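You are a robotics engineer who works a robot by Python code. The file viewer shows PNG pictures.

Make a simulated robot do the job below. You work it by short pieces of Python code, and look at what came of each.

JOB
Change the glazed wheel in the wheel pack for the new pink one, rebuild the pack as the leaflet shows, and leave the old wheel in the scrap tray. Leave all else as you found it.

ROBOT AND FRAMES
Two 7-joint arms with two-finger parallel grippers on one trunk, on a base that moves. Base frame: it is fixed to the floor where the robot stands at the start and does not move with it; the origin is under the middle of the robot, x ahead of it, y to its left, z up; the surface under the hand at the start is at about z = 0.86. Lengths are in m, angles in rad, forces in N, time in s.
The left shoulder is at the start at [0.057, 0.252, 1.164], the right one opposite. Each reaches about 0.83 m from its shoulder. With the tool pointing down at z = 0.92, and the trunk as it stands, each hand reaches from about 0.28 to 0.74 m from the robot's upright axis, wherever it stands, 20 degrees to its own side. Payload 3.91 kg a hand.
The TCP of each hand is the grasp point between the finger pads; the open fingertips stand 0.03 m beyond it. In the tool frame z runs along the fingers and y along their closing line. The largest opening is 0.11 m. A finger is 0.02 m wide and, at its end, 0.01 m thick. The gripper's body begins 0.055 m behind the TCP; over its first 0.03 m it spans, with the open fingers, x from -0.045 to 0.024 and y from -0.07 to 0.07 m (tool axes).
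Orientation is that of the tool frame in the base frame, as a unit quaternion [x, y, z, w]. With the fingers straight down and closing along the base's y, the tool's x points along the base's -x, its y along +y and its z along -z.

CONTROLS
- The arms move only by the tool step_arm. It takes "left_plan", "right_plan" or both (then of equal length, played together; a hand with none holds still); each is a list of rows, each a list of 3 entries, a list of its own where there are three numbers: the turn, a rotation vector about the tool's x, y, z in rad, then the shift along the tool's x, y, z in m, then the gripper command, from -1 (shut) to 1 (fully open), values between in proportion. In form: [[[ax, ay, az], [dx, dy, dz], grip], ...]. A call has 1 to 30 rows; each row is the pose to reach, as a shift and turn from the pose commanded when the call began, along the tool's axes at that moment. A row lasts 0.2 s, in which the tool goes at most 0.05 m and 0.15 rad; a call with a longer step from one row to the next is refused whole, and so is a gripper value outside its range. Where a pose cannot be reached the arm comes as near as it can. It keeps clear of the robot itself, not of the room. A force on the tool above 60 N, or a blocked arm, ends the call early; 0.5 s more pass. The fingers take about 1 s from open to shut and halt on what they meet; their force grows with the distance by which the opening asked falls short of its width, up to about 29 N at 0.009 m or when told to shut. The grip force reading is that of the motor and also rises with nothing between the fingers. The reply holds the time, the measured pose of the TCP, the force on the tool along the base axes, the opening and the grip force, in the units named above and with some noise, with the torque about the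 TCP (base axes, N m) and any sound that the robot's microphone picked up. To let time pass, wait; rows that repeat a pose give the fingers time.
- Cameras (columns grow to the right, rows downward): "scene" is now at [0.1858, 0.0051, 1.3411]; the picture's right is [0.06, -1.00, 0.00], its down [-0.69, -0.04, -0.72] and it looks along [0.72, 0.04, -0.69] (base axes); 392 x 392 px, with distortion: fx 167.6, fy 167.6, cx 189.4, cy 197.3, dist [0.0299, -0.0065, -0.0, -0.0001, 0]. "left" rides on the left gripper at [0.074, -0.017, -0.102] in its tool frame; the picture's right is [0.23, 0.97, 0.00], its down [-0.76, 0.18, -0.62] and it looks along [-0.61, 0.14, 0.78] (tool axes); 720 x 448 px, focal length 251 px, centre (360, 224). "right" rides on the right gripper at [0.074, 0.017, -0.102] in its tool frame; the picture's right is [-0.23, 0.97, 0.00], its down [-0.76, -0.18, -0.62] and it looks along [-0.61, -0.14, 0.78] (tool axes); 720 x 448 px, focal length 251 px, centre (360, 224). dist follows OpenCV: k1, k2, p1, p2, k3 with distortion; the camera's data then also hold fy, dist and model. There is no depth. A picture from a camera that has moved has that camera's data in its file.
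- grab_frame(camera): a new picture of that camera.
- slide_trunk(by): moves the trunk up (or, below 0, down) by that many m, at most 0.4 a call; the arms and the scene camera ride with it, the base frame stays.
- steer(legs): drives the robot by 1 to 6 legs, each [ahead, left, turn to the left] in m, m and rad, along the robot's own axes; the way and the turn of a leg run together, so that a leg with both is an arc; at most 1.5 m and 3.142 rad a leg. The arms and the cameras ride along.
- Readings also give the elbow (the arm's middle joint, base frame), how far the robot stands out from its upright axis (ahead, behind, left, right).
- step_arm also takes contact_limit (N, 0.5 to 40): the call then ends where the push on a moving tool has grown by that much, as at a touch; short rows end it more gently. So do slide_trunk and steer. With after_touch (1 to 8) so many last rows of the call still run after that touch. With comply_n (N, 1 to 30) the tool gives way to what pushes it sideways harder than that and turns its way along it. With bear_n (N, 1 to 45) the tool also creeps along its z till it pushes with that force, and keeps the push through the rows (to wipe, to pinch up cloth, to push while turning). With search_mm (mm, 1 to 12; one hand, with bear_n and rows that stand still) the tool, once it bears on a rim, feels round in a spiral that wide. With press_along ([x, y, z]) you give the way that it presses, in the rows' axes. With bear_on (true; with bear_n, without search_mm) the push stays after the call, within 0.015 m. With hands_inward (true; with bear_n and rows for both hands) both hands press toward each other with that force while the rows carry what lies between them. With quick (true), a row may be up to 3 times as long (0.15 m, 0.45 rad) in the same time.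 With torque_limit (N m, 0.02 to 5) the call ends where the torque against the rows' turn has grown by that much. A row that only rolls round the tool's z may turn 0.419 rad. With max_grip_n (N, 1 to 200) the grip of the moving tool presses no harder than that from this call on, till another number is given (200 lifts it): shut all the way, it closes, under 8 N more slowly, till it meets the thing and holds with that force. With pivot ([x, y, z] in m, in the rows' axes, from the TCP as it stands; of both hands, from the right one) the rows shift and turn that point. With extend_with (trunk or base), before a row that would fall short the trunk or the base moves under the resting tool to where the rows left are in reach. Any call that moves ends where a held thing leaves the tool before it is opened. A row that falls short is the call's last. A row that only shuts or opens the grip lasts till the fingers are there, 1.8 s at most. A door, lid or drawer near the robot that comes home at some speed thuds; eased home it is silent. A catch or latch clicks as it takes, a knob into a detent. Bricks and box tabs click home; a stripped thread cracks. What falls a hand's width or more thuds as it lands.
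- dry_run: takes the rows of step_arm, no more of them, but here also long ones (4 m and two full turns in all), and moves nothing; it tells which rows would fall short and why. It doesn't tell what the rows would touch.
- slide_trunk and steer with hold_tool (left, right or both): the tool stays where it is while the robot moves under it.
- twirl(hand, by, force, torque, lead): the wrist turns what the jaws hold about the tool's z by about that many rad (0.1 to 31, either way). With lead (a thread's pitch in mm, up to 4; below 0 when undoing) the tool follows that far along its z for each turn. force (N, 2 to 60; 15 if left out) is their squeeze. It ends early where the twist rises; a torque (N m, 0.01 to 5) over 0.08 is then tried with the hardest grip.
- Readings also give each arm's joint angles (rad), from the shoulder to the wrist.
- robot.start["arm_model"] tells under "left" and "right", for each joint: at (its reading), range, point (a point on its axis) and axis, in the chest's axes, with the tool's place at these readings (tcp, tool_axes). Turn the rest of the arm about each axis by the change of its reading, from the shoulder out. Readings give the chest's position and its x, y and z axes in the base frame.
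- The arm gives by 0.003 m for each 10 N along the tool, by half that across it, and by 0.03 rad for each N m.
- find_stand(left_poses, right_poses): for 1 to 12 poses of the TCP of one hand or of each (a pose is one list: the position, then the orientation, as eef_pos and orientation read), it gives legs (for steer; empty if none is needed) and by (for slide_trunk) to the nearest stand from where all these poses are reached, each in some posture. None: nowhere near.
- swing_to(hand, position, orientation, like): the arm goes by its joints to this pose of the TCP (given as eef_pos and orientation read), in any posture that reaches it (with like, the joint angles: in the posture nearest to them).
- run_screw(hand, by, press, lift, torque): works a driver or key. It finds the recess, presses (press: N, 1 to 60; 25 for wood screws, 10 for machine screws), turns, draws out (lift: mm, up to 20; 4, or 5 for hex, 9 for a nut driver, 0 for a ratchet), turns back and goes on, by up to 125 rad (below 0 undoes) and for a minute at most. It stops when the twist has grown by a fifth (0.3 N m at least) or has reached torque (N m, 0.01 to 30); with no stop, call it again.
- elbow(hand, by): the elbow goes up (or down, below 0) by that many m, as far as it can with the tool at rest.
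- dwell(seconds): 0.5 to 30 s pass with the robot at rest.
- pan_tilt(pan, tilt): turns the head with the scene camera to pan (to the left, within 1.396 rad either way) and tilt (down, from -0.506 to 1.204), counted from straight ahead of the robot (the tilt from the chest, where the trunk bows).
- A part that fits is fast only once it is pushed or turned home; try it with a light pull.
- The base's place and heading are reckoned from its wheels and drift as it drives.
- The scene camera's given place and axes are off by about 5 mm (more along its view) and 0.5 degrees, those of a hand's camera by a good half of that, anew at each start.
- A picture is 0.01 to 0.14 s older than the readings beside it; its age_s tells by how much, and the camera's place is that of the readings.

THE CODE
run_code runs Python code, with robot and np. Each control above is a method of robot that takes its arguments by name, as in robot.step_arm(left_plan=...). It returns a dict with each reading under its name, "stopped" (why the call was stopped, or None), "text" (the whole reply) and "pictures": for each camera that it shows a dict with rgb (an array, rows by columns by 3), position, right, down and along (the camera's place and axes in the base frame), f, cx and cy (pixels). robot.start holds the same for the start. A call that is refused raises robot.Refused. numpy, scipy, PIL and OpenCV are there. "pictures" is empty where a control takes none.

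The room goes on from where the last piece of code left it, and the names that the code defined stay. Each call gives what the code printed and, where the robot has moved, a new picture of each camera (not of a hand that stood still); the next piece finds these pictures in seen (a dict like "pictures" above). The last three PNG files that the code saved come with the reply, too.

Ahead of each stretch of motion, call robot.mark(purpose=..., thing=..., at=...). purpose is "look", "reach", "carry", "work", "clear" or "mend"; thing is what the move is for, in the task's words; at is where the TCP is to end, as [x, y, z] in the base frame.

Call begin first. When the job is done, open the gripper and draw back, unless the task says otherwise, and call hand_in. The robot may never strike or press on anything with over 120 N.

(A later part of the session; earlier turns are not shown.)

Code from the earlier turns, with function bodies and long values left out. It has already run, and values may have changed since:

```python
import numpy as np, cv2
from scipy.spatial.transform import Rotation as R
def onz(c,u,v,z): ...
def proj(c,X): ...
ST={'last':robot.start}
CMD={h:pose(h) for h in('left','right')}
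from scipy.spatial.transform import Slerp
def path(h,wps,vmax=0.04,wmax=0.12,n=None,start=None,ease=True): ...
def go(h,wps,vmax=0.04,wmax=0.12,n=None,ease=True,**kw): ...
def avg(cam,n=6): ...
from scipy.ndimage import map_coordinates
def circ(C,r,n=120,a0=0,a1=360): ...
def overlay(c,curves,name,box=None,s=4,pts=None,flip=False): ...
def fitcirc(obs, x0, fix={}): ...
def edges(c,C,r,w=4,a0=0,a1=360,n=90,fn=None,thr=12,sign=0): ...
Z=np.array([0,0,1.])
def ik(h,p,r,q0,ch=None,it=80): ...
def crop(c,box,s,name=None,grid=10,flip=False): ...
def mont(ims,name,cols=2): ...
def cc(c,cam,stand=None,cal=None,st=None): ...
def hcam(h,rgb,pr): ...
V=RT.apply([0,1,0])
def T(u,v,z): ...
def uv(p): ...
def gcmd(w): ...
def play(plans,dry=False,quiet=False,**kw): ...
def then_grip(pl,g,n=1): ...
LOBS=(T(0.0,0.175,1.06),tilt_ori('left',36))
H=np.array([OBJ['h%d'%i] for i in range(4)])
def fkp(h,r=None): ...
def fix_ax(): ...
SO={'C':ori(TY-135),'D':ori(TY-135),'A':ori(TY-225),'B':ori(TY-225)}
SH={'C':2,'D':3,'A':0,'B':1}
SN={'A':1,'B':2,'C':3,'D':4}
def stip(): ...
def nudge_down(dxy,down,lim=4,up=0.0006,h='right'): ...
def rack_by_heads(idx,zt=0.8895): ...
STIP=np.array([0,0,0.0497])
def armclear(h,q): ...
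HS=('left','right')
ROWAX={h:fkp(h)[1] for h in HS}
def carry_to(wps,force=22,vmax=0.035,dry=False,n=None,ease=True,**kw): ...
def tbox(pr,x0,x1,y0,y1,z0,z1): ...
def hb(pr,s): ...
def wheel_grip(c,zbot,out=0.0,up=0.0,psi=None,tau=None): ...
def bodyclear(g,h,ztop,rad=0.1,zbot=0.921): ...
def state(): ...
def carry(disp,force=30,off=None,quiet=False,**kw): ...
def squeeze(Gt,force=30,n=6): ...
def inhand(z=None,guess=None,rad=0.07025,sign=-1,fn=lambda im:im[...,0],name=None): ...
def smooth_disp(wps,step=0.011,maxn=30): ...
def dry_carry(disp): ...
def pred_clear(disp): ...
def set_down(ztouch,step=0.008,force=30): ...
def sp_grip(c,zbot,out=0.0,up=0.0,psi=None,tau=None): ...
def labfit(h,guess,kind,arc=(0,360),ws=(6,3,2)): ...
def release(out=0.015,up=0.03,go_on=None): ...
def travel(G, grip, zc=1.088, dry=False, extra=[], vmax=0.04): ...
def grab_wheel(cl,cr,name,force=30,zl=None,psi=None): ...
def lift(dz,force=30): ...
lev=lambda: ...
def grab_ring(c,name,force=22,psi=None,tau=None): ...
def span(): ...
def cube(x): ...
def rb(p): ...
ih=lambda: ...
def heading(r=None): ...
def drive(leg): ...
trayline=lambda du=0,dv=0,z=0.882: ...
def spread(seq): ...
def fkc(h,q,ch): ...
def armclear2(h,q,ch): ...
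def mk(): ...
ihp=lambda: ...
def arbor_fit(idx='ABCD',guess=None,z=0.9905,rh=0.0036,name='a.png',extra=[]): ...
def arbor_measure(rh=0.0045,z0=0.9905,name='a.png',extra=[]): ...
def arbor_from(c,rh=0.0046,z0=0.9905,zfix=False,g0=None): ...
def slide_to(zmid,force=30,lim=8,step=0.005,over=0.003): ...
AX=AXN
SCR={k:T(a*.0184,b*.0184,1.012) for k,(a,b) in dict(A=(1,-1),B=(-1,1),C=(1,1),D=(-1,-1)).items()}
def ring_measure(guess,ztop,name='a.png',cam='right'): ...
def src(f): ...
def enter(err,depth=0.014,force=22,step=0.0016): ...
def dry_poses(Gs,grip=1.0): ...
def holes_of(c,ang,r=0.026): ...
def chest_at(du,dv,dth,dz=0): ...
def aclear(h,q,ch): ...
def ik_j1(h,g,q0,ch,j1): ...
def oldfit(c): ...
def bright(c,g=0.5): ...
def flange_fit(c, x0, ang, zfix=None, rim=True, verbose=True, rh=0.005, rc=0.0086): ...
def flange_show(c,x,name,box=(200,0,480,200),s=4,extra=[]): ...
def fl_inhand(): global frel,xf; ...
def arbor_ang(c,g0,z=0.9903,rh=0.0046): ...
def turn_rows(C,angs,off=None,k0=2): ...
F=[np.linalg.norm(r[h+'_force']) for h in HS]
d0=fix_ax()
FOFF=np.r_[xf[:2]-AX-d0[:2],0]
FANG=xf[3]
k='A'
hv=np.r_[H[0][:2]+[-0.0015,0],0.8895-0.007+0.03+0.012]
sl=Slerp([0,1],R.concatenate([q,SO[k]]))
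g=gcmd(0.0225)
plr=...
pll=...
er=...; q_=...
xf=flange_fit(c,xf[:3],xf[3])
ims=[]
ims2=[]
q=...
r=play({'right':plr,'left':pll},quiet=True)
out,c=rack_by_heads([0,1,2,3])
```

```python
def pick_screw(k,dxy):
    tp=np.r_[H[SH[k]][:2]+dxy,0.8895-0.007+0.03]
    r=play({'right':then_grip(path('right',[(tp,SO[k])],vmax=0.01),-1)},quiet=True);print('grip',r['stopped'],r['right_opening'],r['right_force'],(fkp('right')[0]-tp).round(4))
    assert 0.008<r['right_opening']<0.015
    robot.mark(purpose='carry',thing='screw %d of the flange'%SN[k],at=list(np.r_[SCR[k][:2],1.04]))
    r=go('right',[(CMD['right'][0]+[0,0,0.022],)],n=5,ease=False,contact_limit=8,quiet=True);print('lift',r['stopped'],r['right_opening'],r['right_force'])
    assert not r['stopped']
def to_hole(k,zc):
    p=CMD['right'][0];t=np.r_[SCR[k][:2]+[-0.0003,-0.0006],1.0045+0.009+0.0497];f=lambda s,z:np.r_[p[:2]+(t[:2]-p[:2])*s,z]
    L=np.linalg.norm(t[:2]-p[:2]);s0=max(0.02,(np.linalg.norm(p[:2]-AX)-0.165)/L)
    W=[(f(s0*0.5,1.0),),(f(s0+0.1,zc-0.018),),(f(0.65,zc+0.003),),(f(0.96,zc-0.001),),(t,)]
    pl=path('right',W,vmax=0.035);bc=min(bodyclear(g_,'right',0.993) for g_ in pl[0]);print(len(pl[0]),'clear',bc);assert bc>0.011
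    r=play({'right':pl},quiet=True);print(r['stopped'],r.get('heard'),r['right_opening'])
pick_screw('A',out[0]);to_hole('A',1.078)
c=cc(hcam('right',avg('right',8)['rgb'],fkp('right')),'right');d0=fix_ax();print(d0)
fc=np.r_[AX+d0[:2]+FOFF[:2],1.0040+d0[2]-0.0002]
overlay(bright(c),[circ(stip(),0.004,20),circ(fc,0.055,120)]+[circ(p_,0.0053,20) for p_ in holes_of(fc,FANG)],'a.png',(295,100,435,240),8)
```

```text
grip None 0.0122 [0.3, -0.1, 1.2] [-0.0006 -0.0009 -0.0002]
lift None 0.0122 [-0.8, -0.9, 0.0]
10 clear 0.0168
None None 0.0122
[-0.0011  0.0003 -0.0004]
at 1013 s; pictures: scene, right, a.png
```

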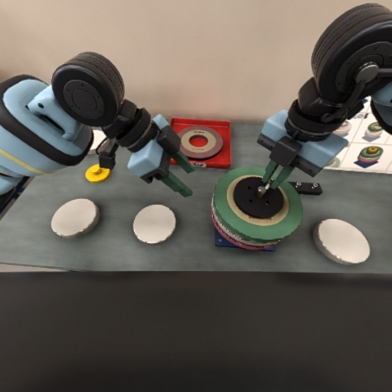

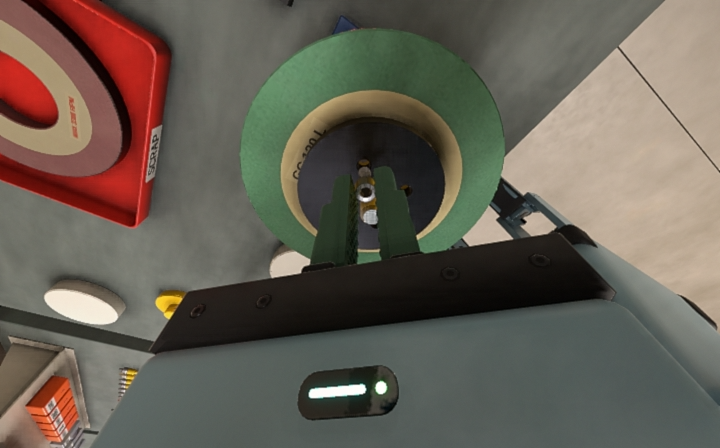

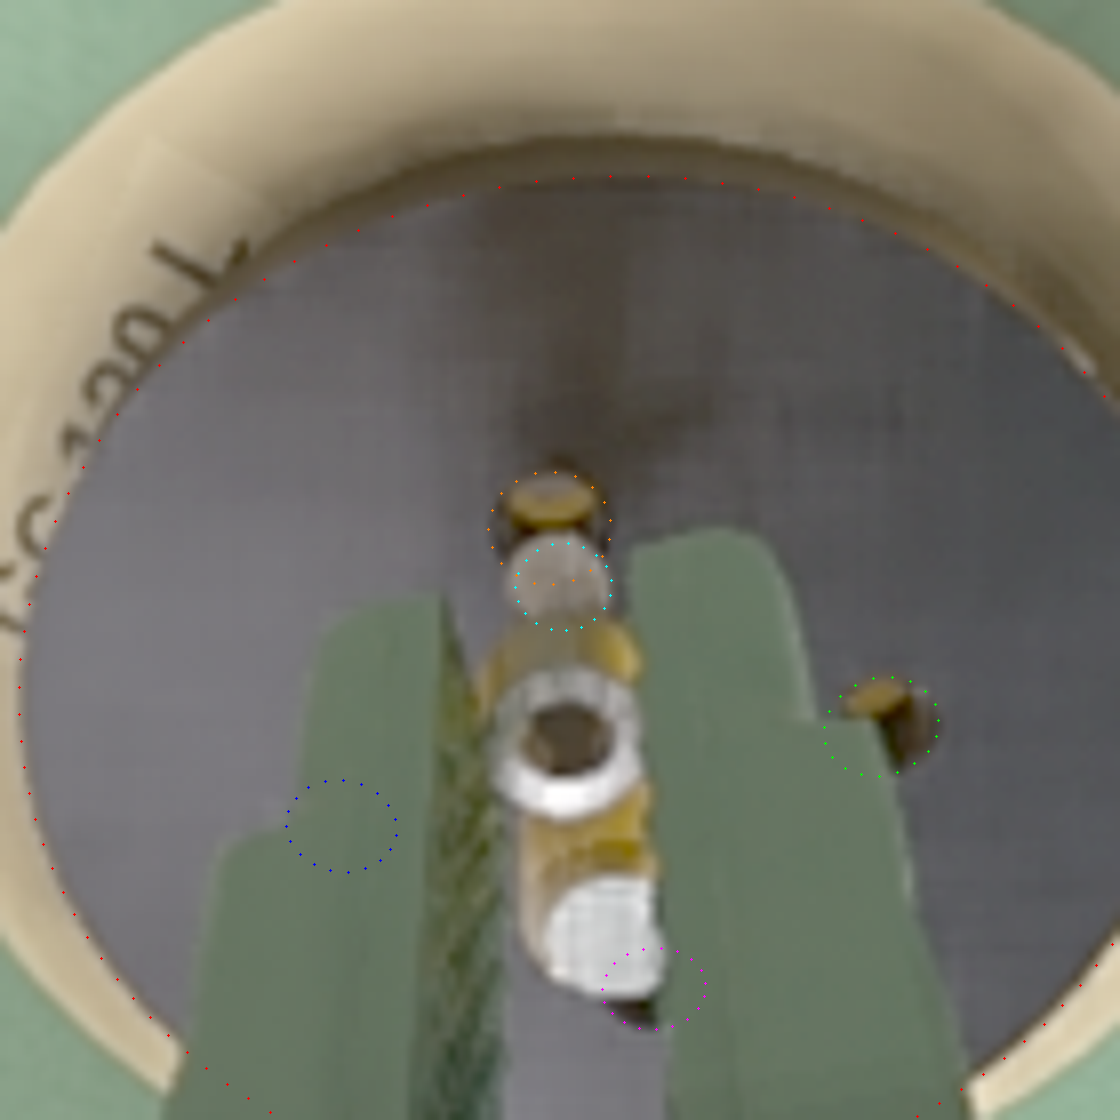

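```python
def screw_in_hand(c,zt=0.0505):
    p,q=fkp('right');g=np.minimum(c['rgb'].astype(float).mean(2),90);best=[]
    a=np.radians(np.linspace(-80,80,25));dr=np.stack([np.cos(a),np.sin(a),0*a],1)
    for i in np.arange(-0.003,0.0031,0.0001):
        for j in np.arange(-0.0008,0.00081,0.0001):
            C=np.array([i,j,zt]);f=lambda rr:map_coordinates(g,proj(c,p+q.apply(C+dr*rr)).T[::-1],order=1)
            best.append((np.clip(f(0.0036)-f(0.0046),-30,30).sum(),*C))
    return np.array(max(best)[1:])
def head_in_hand(c):
    p,q=fkp('right');x=np.r_[p+q.apply([0,0,0.0228]),0.0064]
    for w in(4,2):
        P_=edges(c,x[:3],x[3],w,0,360,40,fn=lambda im:im[...,2],sign=-1);x,e=fitcirc([(c,P_)],x,{3:0.0065})
    return q.inv().apply(x[:3]-p),e
HK={'C':0,'B':1,'D':2,'A':3}
def aim2(k,name='a.png',turn=0.6):
    global STIP
    c=cc(hcam('right',avg('right',8)['rgb'],fkp('right')),'right');d0=fix_ax()
    fc=np.r_[AX+d0[:2]+FOFF[:2],1.0040+d0[2]-0.0002]
    hd,e=head_in_hand(c);STIP=screw_in_hand(c,0.0228+0.028);hp=holes_of(fc,FANG+turn)[HK[k]]
    print('head',hd*1000,round(e,2),'tip',STIP*1000,'tip-hole',(stip()-hp)*1000,'d0',d0*1000)
    p,q=fkp('right');im1=overlay(bright(c),[circ(stip(),0.004,24),circ(p+q.apply(hd),0.0065,24)]+[circ(p_,0.0053,24) for p_ in holes_of(fc,FANG)],None,(340,145,390,210),12)
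    cl_=cc(hcam('left',avg('left',6)['rgb'],fkp('left')),'left');u_=proj(cl_,hp+[0,0,0.012])[0].round().astype(int)
    im2=overlay(bright(cl_),[circ(stip(),0.004,12),circ(hp,0.0053,16)],None,(u_[0]-25,u_[1]-32,u_[0]+25,u_[1]+33),12,flip=True)
    mont([im1,im2],name);return hp
hp=aim2('A')
```

```text
head [-8.3476 -1.4853 35.76  ] 0.24 tip [-1.2 -0.4 50.8] tip-hole [-0.9913  0.0538  7.9571] d0 [-1.1  0.3 -0.4]
at 1013 s; pictures: a.png
```

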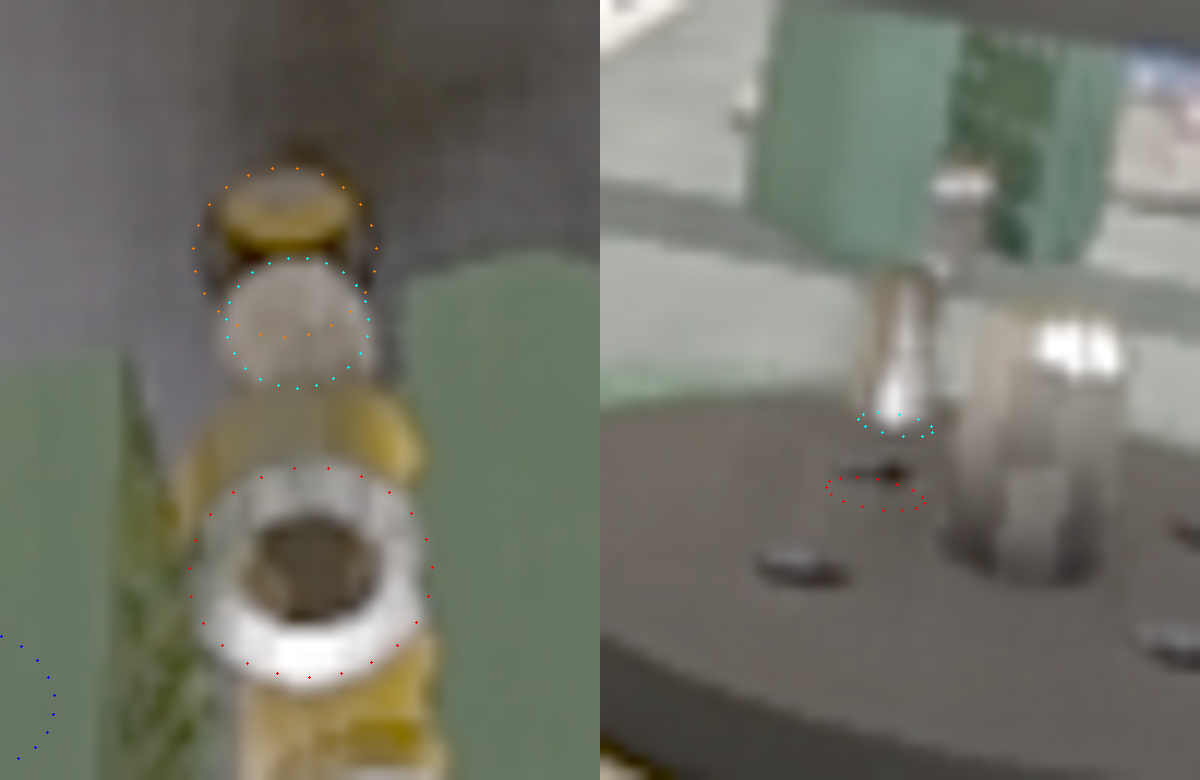

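```python
def head_in_hand(c,z=0.0228):
    p,q=fkp('right');x=np.r_[p+q.apply([0,0,z]),0.0064]
    for w in(4,2):
        P_=edges(c,x[:3],x[3],w,0,360,40,fn=lambda im:im[...,2],sign=-1);x,e=fitcirc([(c,P_)],x,{2:x[2]})
    return q.inv().apply(x[:3]-p),e
def set_screw(hp,lim=4):
    e=stip()-hp;r=nudge_down(-e,e[2]+0.0172,lim=lim,up=0.0003);print('tip below flange top',(hp[2]-stip()[2])*1000,'xy',(stip()-hp)[:2]*1000);return r
r=set_screw(hp)
```

```text
t 1015.0 stopped stopped in row 8 (right hand): the force on the tool changed by as much as was asked; the commanded pose now lies on the row's line, as far along as the tool got
right [0.6397, 0.0898, 1.042] [0.877, -0.48, 0.0, -0.001] F [0.3, 0.8, -0.3] T [-0.03, 0.07, 0.0] open 0.0122 gf 28.7
   right joints allow a turn about the tool's z of : [0.698, -5.236]
   stopped in row 8 (right hand) : the force on the tool changed by as much as was asked; the commanded pose now lies on the row's line, as far along as the tool got
tip below flange top 12.708991404553394 xy [ 1.0674 -0.1398]
at 1015 s; pictures: scene, right
```

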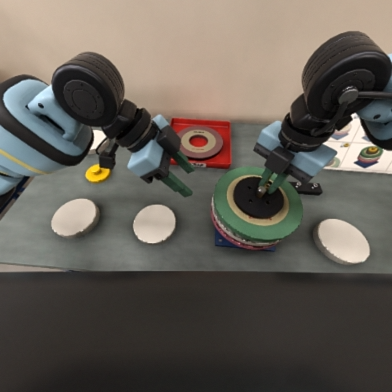

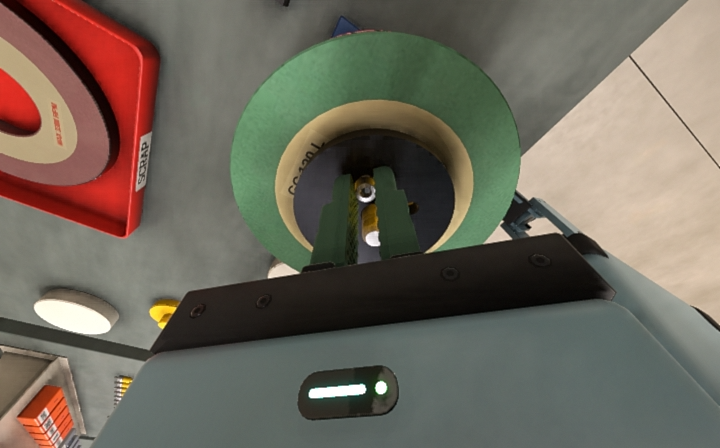

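```python
def leave_screw(k):
    g=gcmd(0.0225);robot.mark(purpose='clear',thing='screw %d of the flange'%SN[k],at=list(CMD['right'][0]+[0,0,0.026]))
    p,q=CMD['right'];r=play({'right':([(p,q)],[g])},quiet=True)
    r=play({'right':path('right',[(p+[0,0,0.026],q)],n=3,ease=False)},quiet=True);print(r['stopped'],r.get('heard'),r['right_opening'])
def check_screws(ks,name='a.png',zt=1.0173):
    c=cc(hcam('right',avg('right',8)['rgb'],fkp('right')),'right');d0=fix_ax();fc=np.r_[AX+d0[:2]+FOFF[:2],1.0040+d0[2]-0.0002];hs=holes_of(fc,45)
    cur=[circ(np.r_[hs[HK[k]][:2],zt+d0[2]],0.0065,24) for k in ks];u_=proj(c,fc+[0,0,0.01])[0].round().astype(int)
    im1=overlay(bright(c),cur,None,(u_[0]-50,u_[1]-55,u_[0]+50,u_[1]+45),7)
    cl_=cc(hcam('left',avg('left',8)['rgb'],fkp('left')),'left');u_=proj(cl_,T(0,0,1.012))[0].round().astype(int)
    im2=overlay(bright(cl_),[],None,(u_[0]-35,u_[1]-35,u_[0]+35,u_[1]+35),10,flip=True)
    mont([im1,im2],name);return c,cl_,d0
leave_screw('A');c,cl_,d0=check_screws('A')
```

```text
None None 0.0223
at 1017 s; pictures: scene, right, a.png
```

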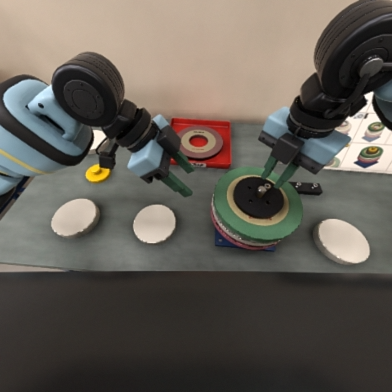

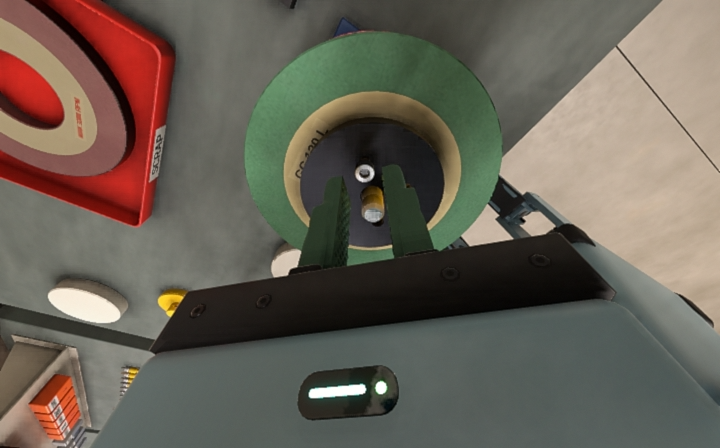

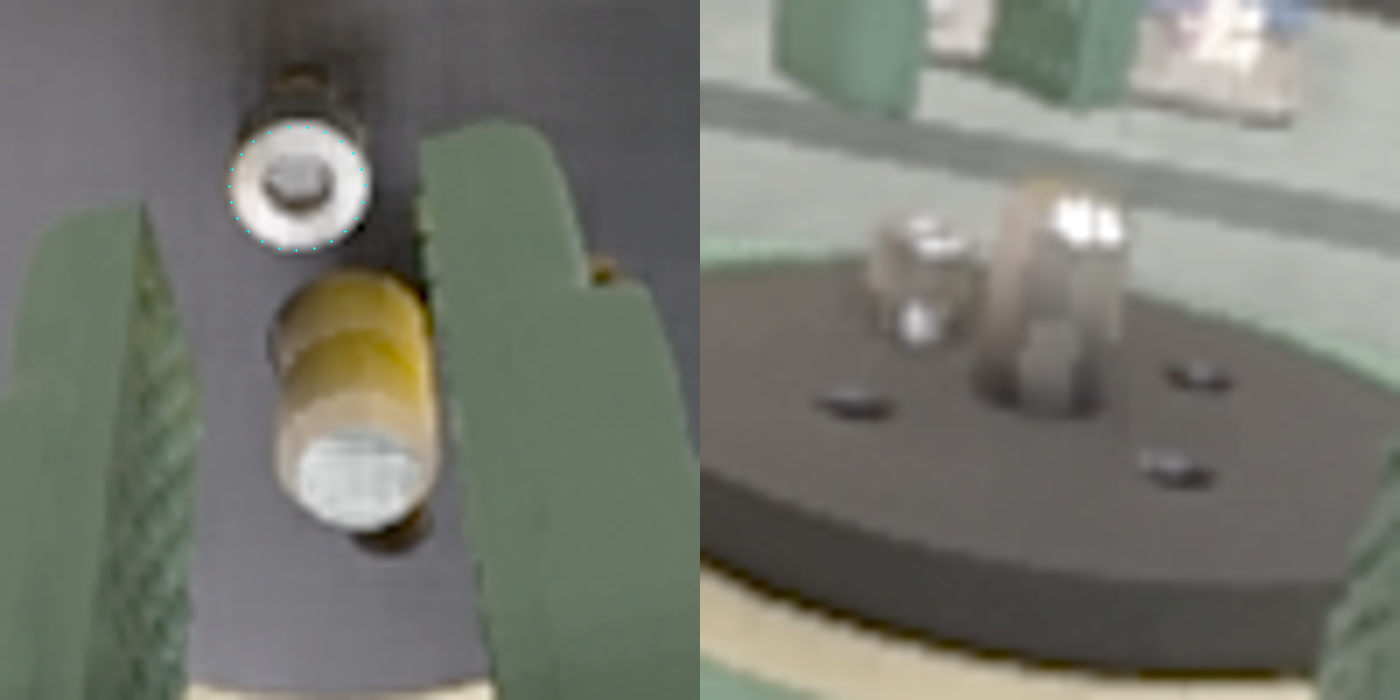

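```python
def to_rack(k,dxy,zc=1.07):
    hv=np.r_[H[SH[k]][:2]+dxy,0.8895-0.007+0.03+0.012];p,q=CMD['right'];sl=Slerp([0,1],R.concatenate([q,SO[k]]));f=lambda s,z:np.r_[p[:2]+(hv[:2]-p[:2])*s,z]
    L=np.linalg.norm(hv[:2]-p[:2]);s0=max(0.02,(np.linalg.norm(hv[:2]-AX)-0.17)/L)
    W=[(f(0.3,max(zc,p[2]+0.002)),sl(0.35)),(f(0.88-s0,1.048),sl(0.85)),(f(1-s0*0.5,0.99),SO[k]),(hv,SO[k])]
    pl=path('right',W,vmax=0.035,wmax=0.13);bc=min(bodyclear(g_,'right',0.993) for g_ in pl[0]);print(len(pl[0]),'clear',bc);assert bc>0.011
    d=play({'right':(list(pl[0]),list(pl[1]))},dry=True);assert 'every row is in reach' in d['text']
    robot.mark(purpose='reach',thing='screw %d of the flange'%SN[k],at=list(hv-[0,0,0.012]))
    r=play({'right':pl},quiet=True);print(r['stopped'],r.get('heard'))
    out,c=rack_by_heads([SH[k]]);return out[0]
dx=to_rack('B',np.array([-0.0006,0.0009]));assert np.linalg.norm(dx)<0.003
pick_screw('B',dx);to_hole('B',1.092)
hp=aim2('B')
```

```text
10 clear 0.048
every row is in reach
None None
1 [-1.5917  0.8039] 0.006653450420918877 0.07
grip None 0.0118 [0.6, -0.3, 1.0] [ 0.0006  0.0005 -0.0003]
lift None 0.0118 [0.5, 0.0, -0.1]
12 clear 0.0469
None None 0.0118
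head [-0.5981 -0.5683 22.7957] 0.27 tip [ 2.2 -0.5 50.8] tip-hole [ 1.6678 -3.6215  7.115 ] d0 [-1.3  1.   0.9]
at 1025 s; pictures: scene, right, a.png
```

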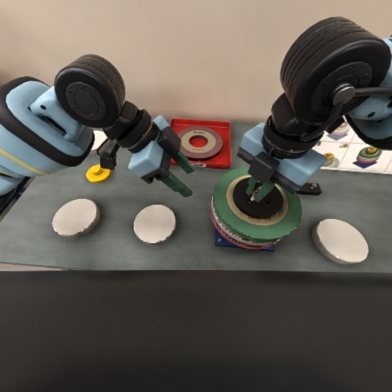

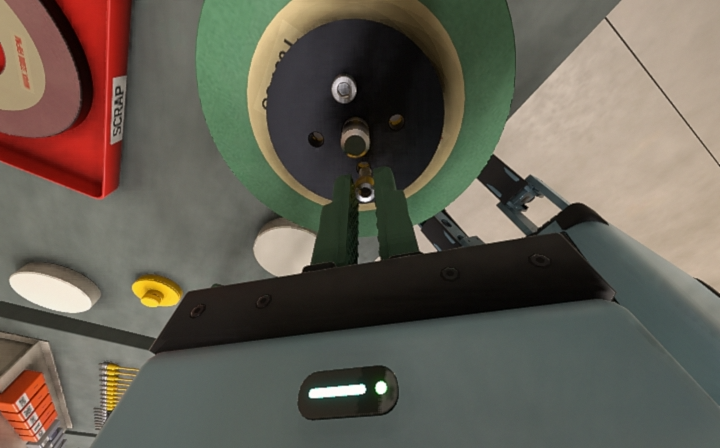

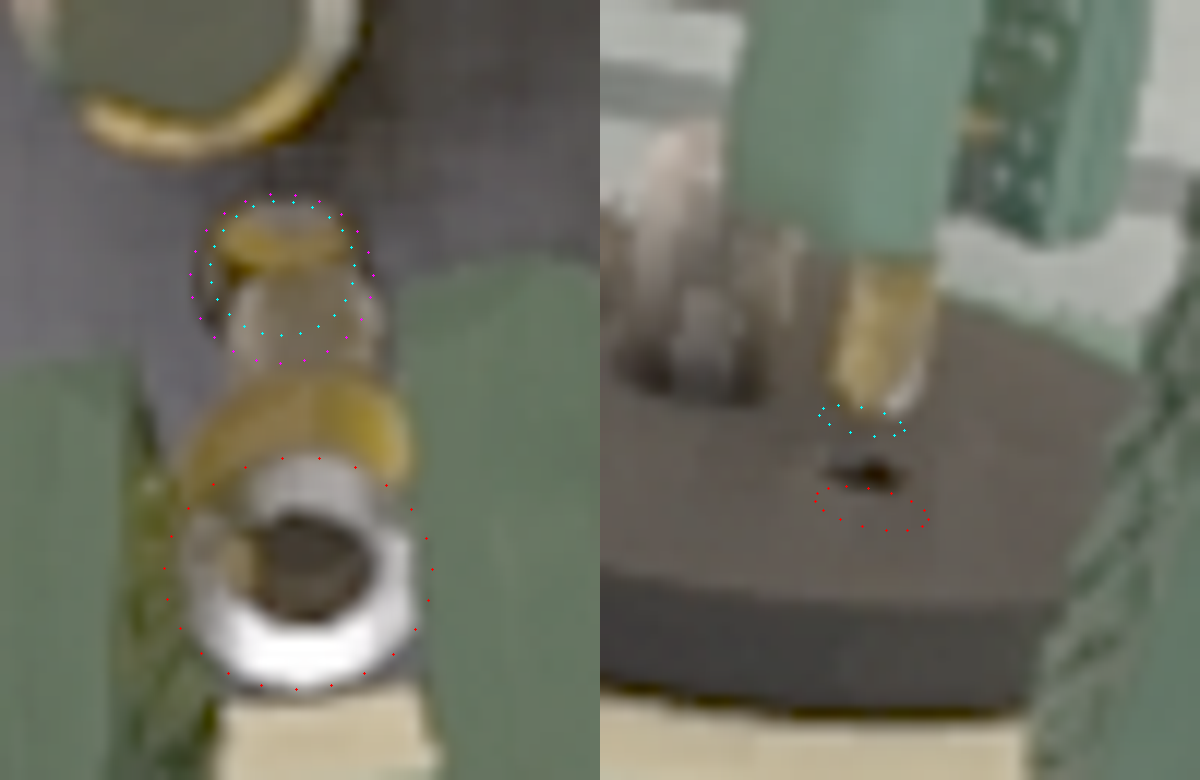

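```python
def screw_in_hand(c,zt=0.0508,x0=None):
    p,q=fkp('right');g=c['rgb'].astype(float)[...,2];best=[];x0=head_in_hand(c)[0][0] if x0 is None else x0
    a=np.radians(np.linspace(-100,100,31));dr=np.stack([np.cos(a),np.sin(a),0*a],1)
    for i in x0+np.arange(-0.0018,0.00121,0.0001):
        for j in np.arange(-0.0008,0.00081,0.0001):
            C=np.array([i,j,zt]);f=lambda rr:map_coordinates(g,proj(c,p+q.apply(C+dr*rr)).T[::-1],order=1)
            best.append((np.clip(f(0.0036)-f(0.0047),-30,30).sum(),*C))
    return np.array(max(best)[1:])
hp=aim2('B')
```

```text
head [-0.5944 -0.5621 22.7957] 0.26 tip [-1.5944  0.     50.8   ] tip-hole [-0.8235 -0.7163  7.0982] d0 [-1.3  1.   0.9]
at 1025 s; pictures: a.png
```

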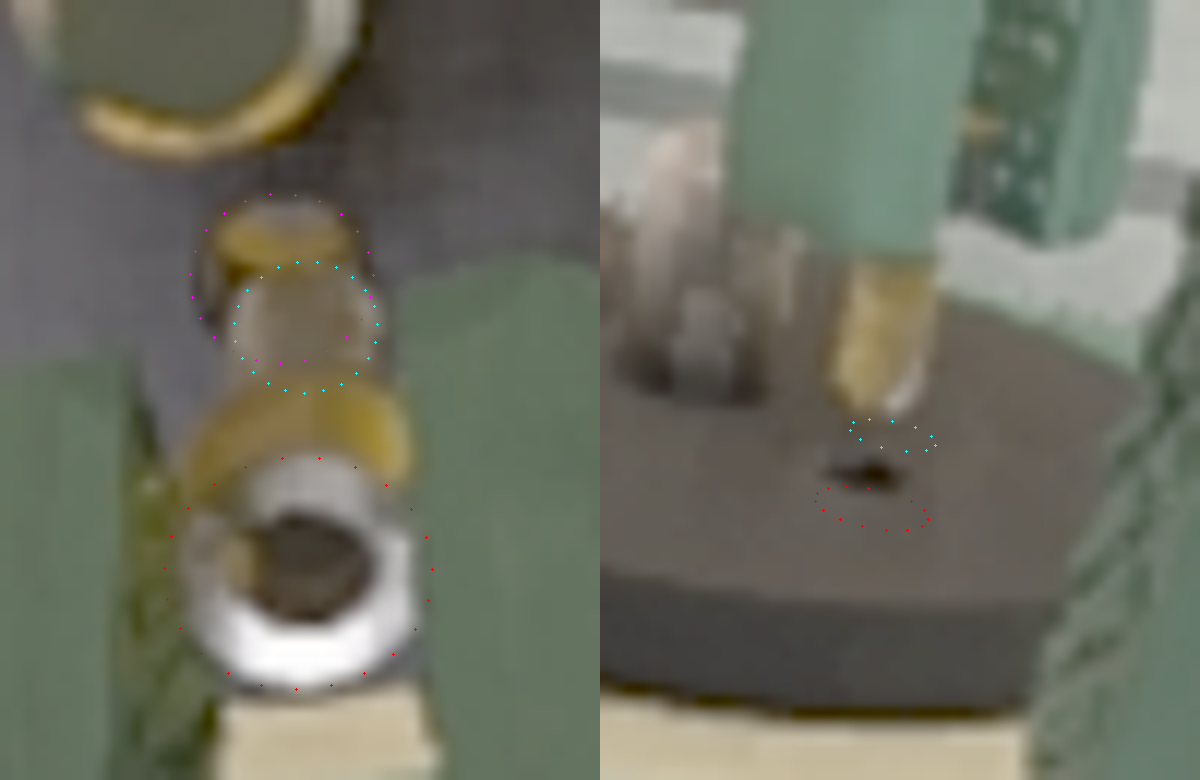

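```python
r=set_screw(hp)
dep=hp[2]-stip()[2]
if dep>0.0118:
    leave_screw('B');c,cl_,d0=check_screws('AB')
```

```text
t 1026.5 stopped stopped in row 6 (right hand): the force on the tool changed by as much as was asked; the commanded pose now lies on the row's line, as far along as the tool got
right [0.6118, 0.1339, 1.0548] [0.879, -0.476, 0.001, 0.002] F [0.0, -0.1, 0.1] T [-0.03, -0.01, 0.0] open 0.0118 gf 29.5
   right joints allow a turn about the tool's z of : [0.698, -5.411]
   stopped in row 6 (right hand) : the force on the tool changed by as much as was asked; the commanded pose now lies on the row's line, as far along as the tool got
tip below flange top 0.04105092454209647 xy [ 0.0725 -0.7559]
at 1026 s; pictures: scene, right
```

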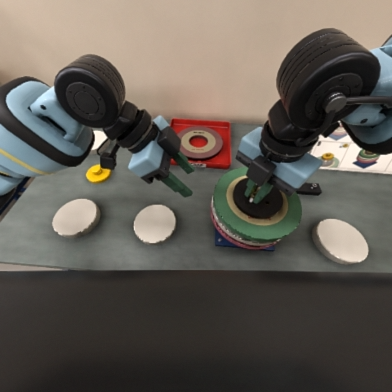

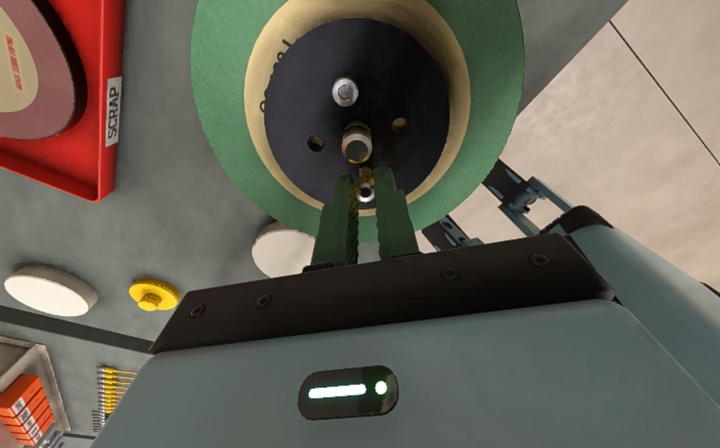

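```python
hp=aim2('B')
c=cc(hcam('right',avg('right',8)['rgb'],fkp('right')),'right')
crop(bright(c),(345,155,385,205),18,'b.png',grid=5)
```

```text
head [-0.5802 -0.5964 22.7952] 0.28 tip [-1.2802 -0.1    50.8   ] tip-hole [ 0.3278 -0.4645 -0.7399] d0 [-1.3  0.5  1.6]
at 1026 s; pictures: a.png, b.png
```

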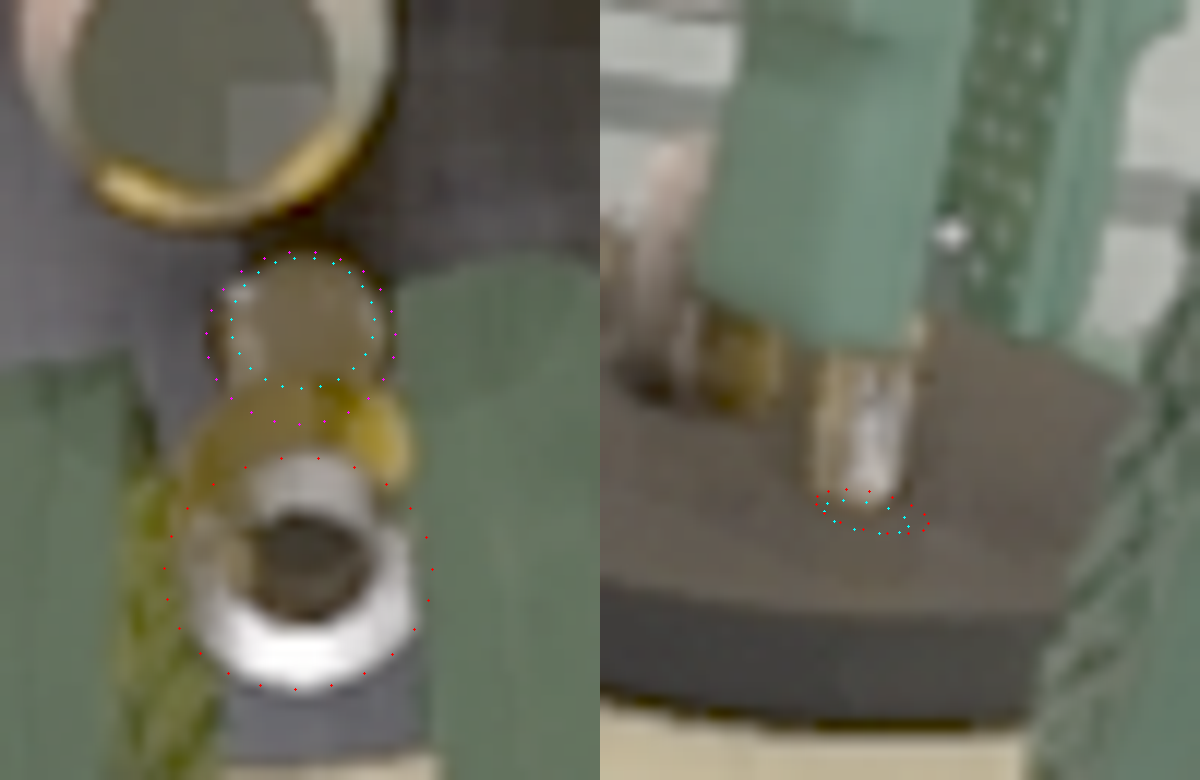

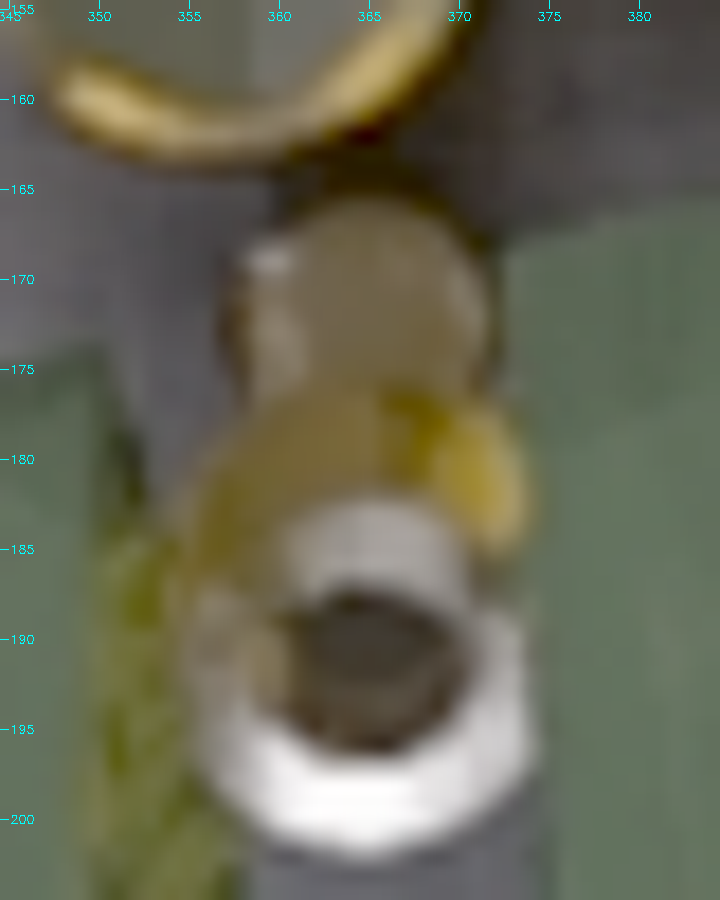

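```python
STIP=np.array([-0.0007,-0.0001,0.0508]);print((stip()-hp)*1000)
robot.mark(purpose='mend',thing='screw 2 of the flange',at=list(np.r_[SCR['B'][:2],1.04]))
e=stip()-hp;r=nudge_down(-e,e[2]+0.0172,lim=4,up=0.0012);dep=hp[2]-stip()[2];print(dep*1000,(stip()-hp)*1000)
if dep>0.0118:
    leave_screw('B');c,cl_,d0=check_screws('AB')
```

```text
[ 0.6446 -0.9506 -0.7371]
t 1028.3 stopped stopped in row 6 (right hand): the force on the tool changed by as much as was asked; the commanded pose now lies on the row's line, as far along as the tool got
right [0.6108, 0.1336, 1.0416] [0.879, -0.476, 0.001, 0.002] F [0.8, -0.5, 0.8] T [-0.01, 0.05, 0.02] open 0.0118 gf 29.0
   right joints allow a turn about the tool's z of : [0.524, -5.411]
   stopped in row 6 (right hand) : the force on the tool changed by as much as was asked; the commanded pose now lies on the row's line, as far along as the tool got
14.65062146624252 [ -0.0828  -0.7646 -14.6506]
None None 0.023
at 1030 s; pictures: scene, right, a.png
```

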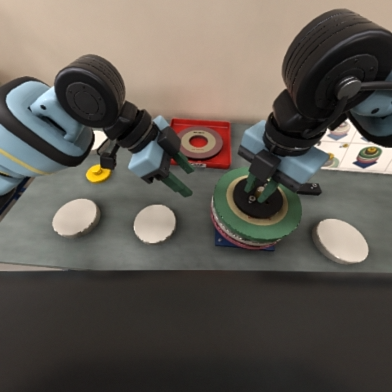

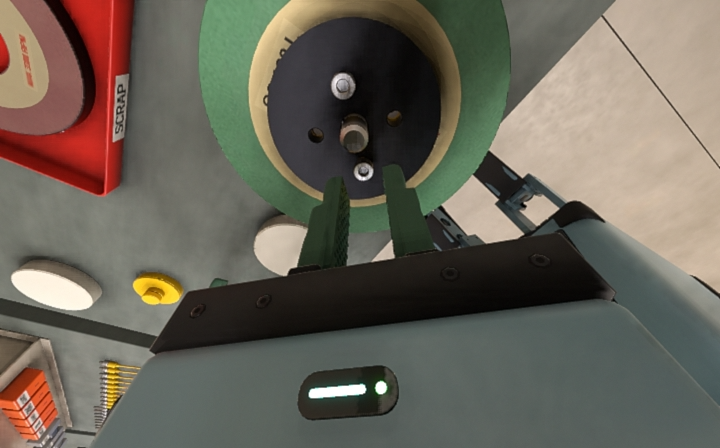

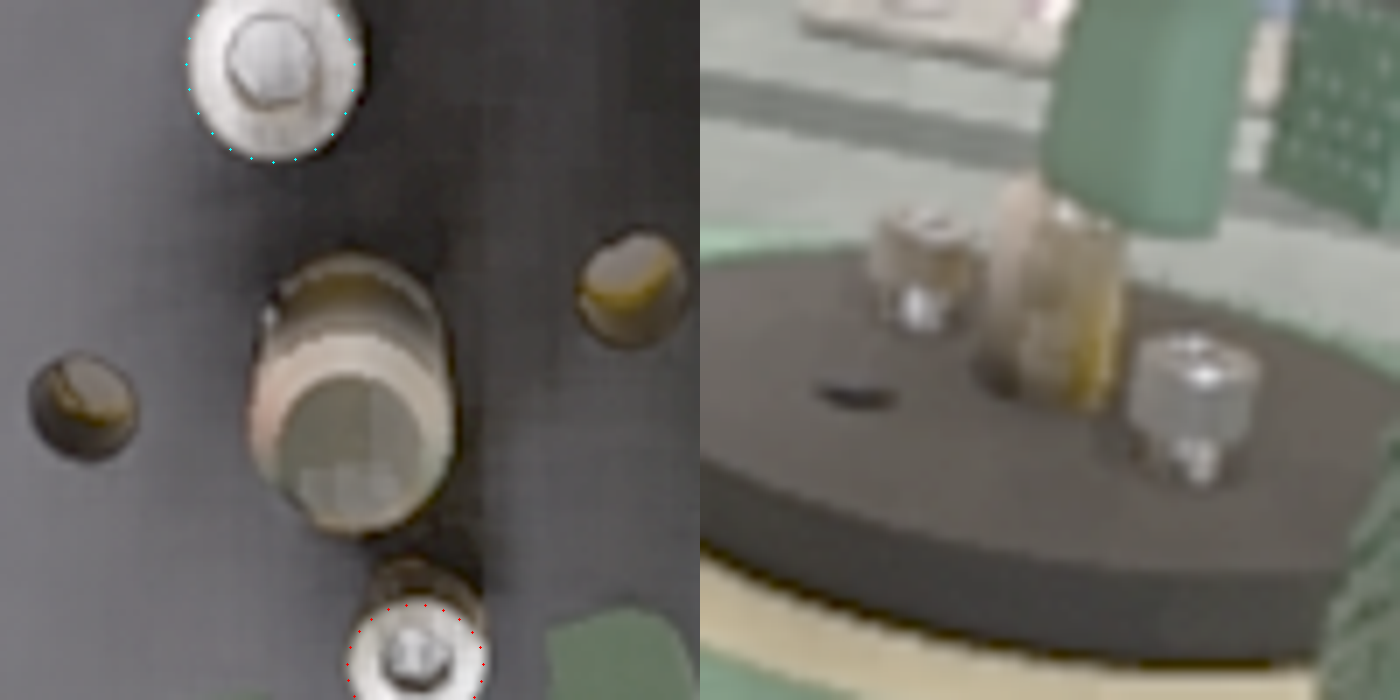

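```python
dx=to_rack('C',np.array([-0.001,0.001]),zc=1.08);assert np.linalg.norm(dx)<0.004
pick_screw('C',dx);to_hole('C',1.09)
hp=aim2('C')
c=cc(hcam('right',avg('right',8)['rgb'],fkp('right')),'right')
crop(bright(c),(345,155,385,205),18,'b.png',grid=5)
```

```text
17 clear 0.0384
every row is in reach
None None
2 [-1.7782 -0.4074] 0.006528711947724069 0.1
grip None 0.0115 [-0.2, -0.3, 0.1] [ 0.0003  0.0002 -0.0008]
lift None 0.0115 [0.0, -0.1, 0.1]
12 clear 0.043
None None 0.0115
head [-1.057  -0.9663 22.7939] 0.15 tip [-2.057 -0.4   50.8  ] tip-hole [ 0.7924 -0.0205  7.0776] d0 [-0.8 -2.3  0.8]
at 1040 s; pictures: scene, right, a.png, b.png
```

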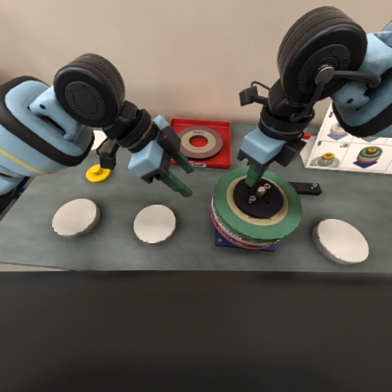

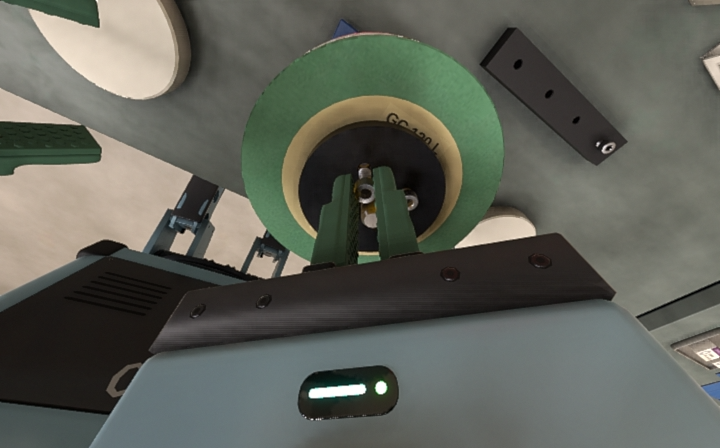

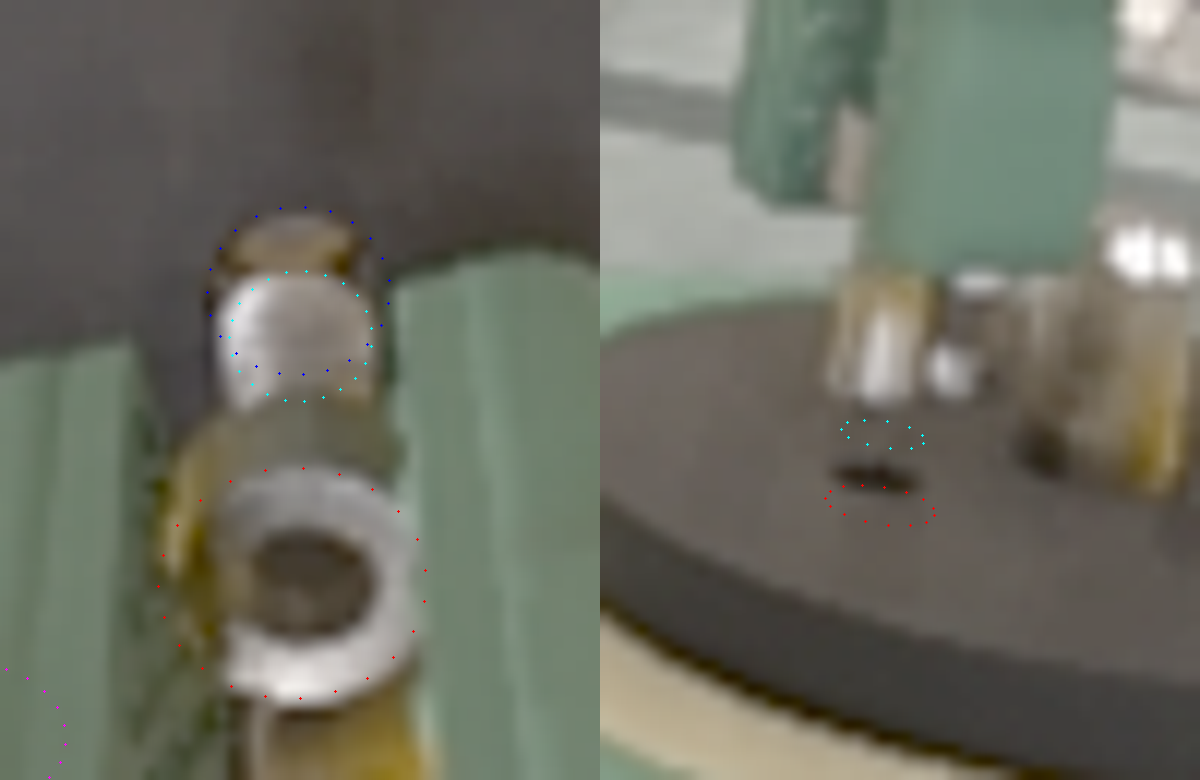

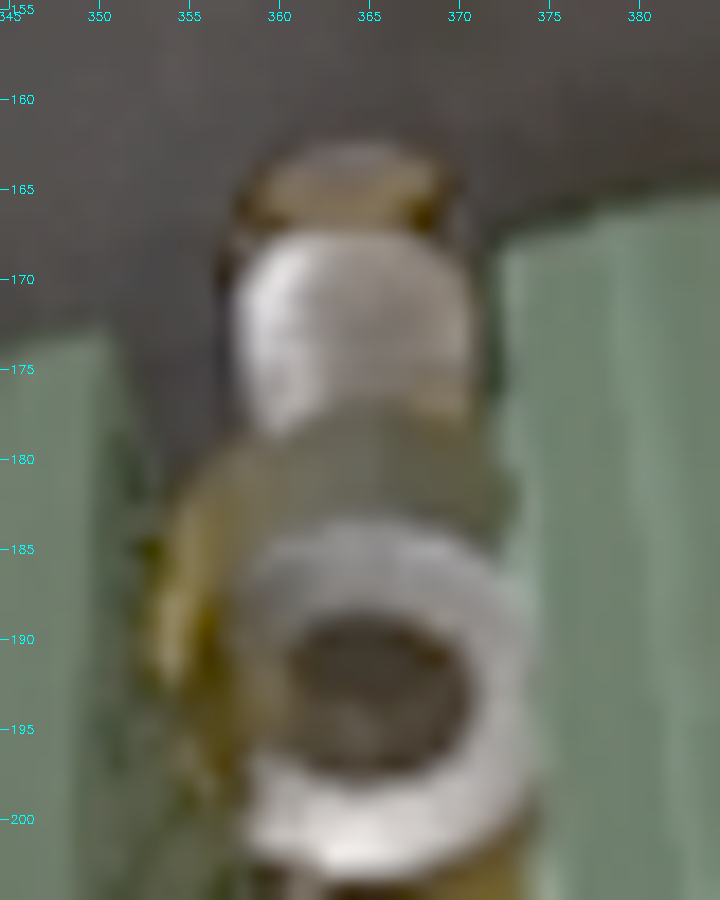

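```python
STIP=np.array([-0.0016,-0.0005,0.0508]);print((stip()-hp)*1000)
r=set_screw(hp);dep=hp[2]-stip()[2]
if dep>0.0118:
    leave_screw('C');c,cl_,d0=check_screws('ABC')
else:
    hp=aim2('C')
```

```text
[1.1226 0.3108 7.078 ]
t 1042.0 stopped stopped in row 8 (right hand): the force on the tool changed by as much as was asked; the commanded pose now lies on the row's line, as far along as the tool got
right [0.6465, 0.1242, 1.0381] [0.96, 0.281, 0.002, 0.001] F [-0.1, -0.5, -0.5] T [-0.01, 0.01, 0.01] open 0.0115 gf 28.9
   right joints allow a turn about the tool's z of : [2.269, -3.665]
   stopped in row 8 (right hand) : the force on the tool changed by as much as was asked; the commanded pose now lies on the row's line, as far along as the tool got
tip below flange top 15.54595443850193 xy [-1.0693  0.2352]
None None 0.0225
at 1044 s; pictures: scene, right, a.png
```

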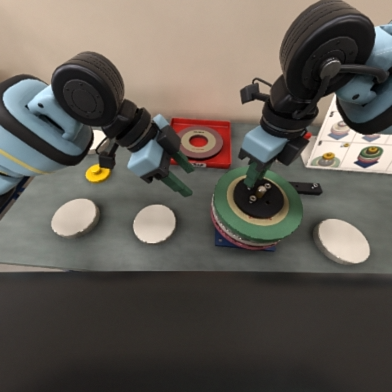

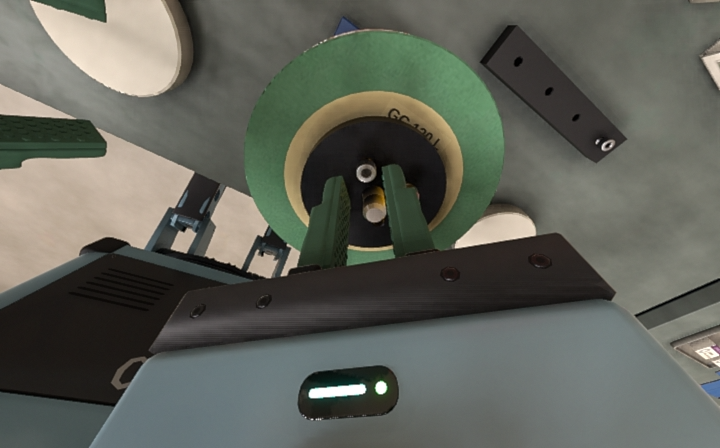

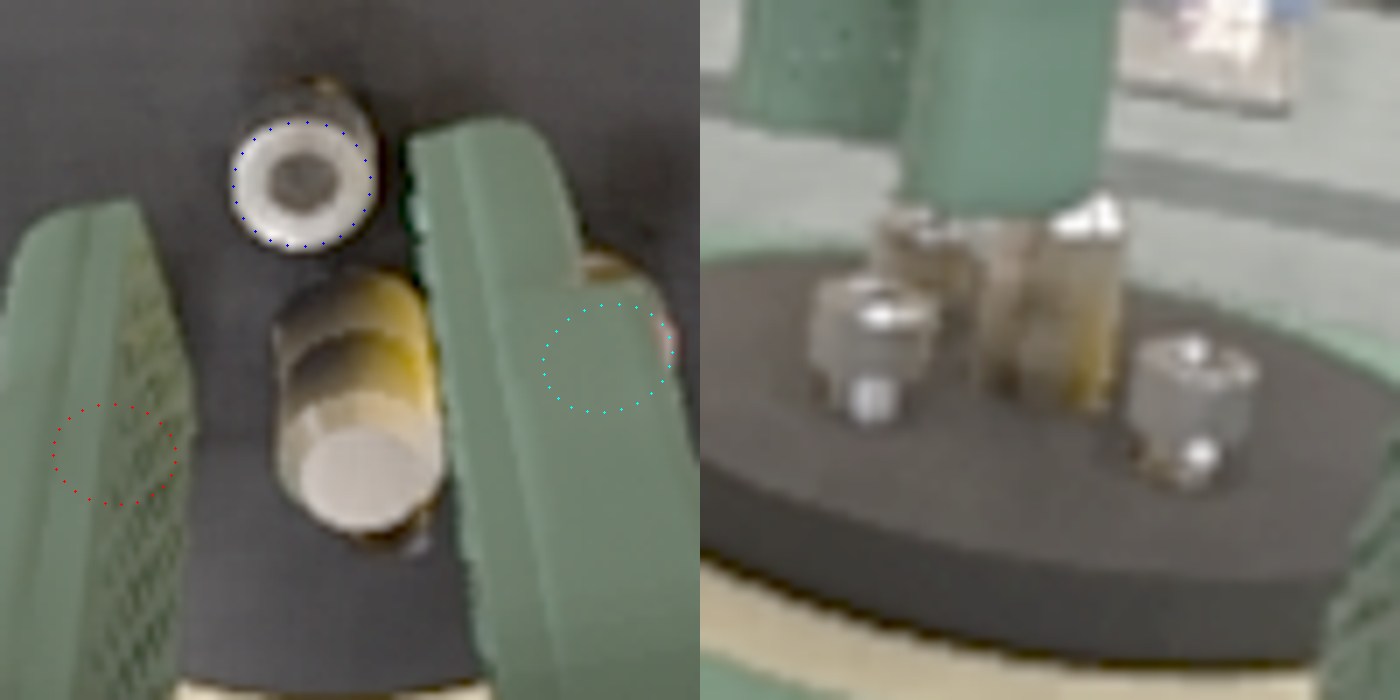

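```python
dx=to_rack('D',np.array([-0.0018,-0.0002]),zc=1.076);assert np.linalg.norm(dx)<0.004
pick_screw('D',dx);to_hole('D',1.084)
hp=aim2('D')
c=cc(hcam('right',avg('right',8)['rgb'],fkp('right')),'right')
crop(bright(c),(345,155,385,205),18,'b.png',grid=5)
```

```text
12 clear 0.0527
every row is in reach
None None
3 [-0.5906  0.1477] 0.0064385344770056295 0.11
grip None 0.0122 [0.6, 0.0, -0.1] [ 0.0006 -0.0006  0.0005]
lift None 0.0122 [-0.1, -0.5, -0.4]
12 clear 0.0605
None None 0.0122
head [ 0.2507 -0.3697 22.8   ] 0.15 tip [-1.2493 -0.1    50.8   ] tip-hole [-0.9874  0.9964  8.965 ] d0 [-0.2 -1.9  1.7]
at 1052 s; pictures: scene, right, a.png, b.png
```

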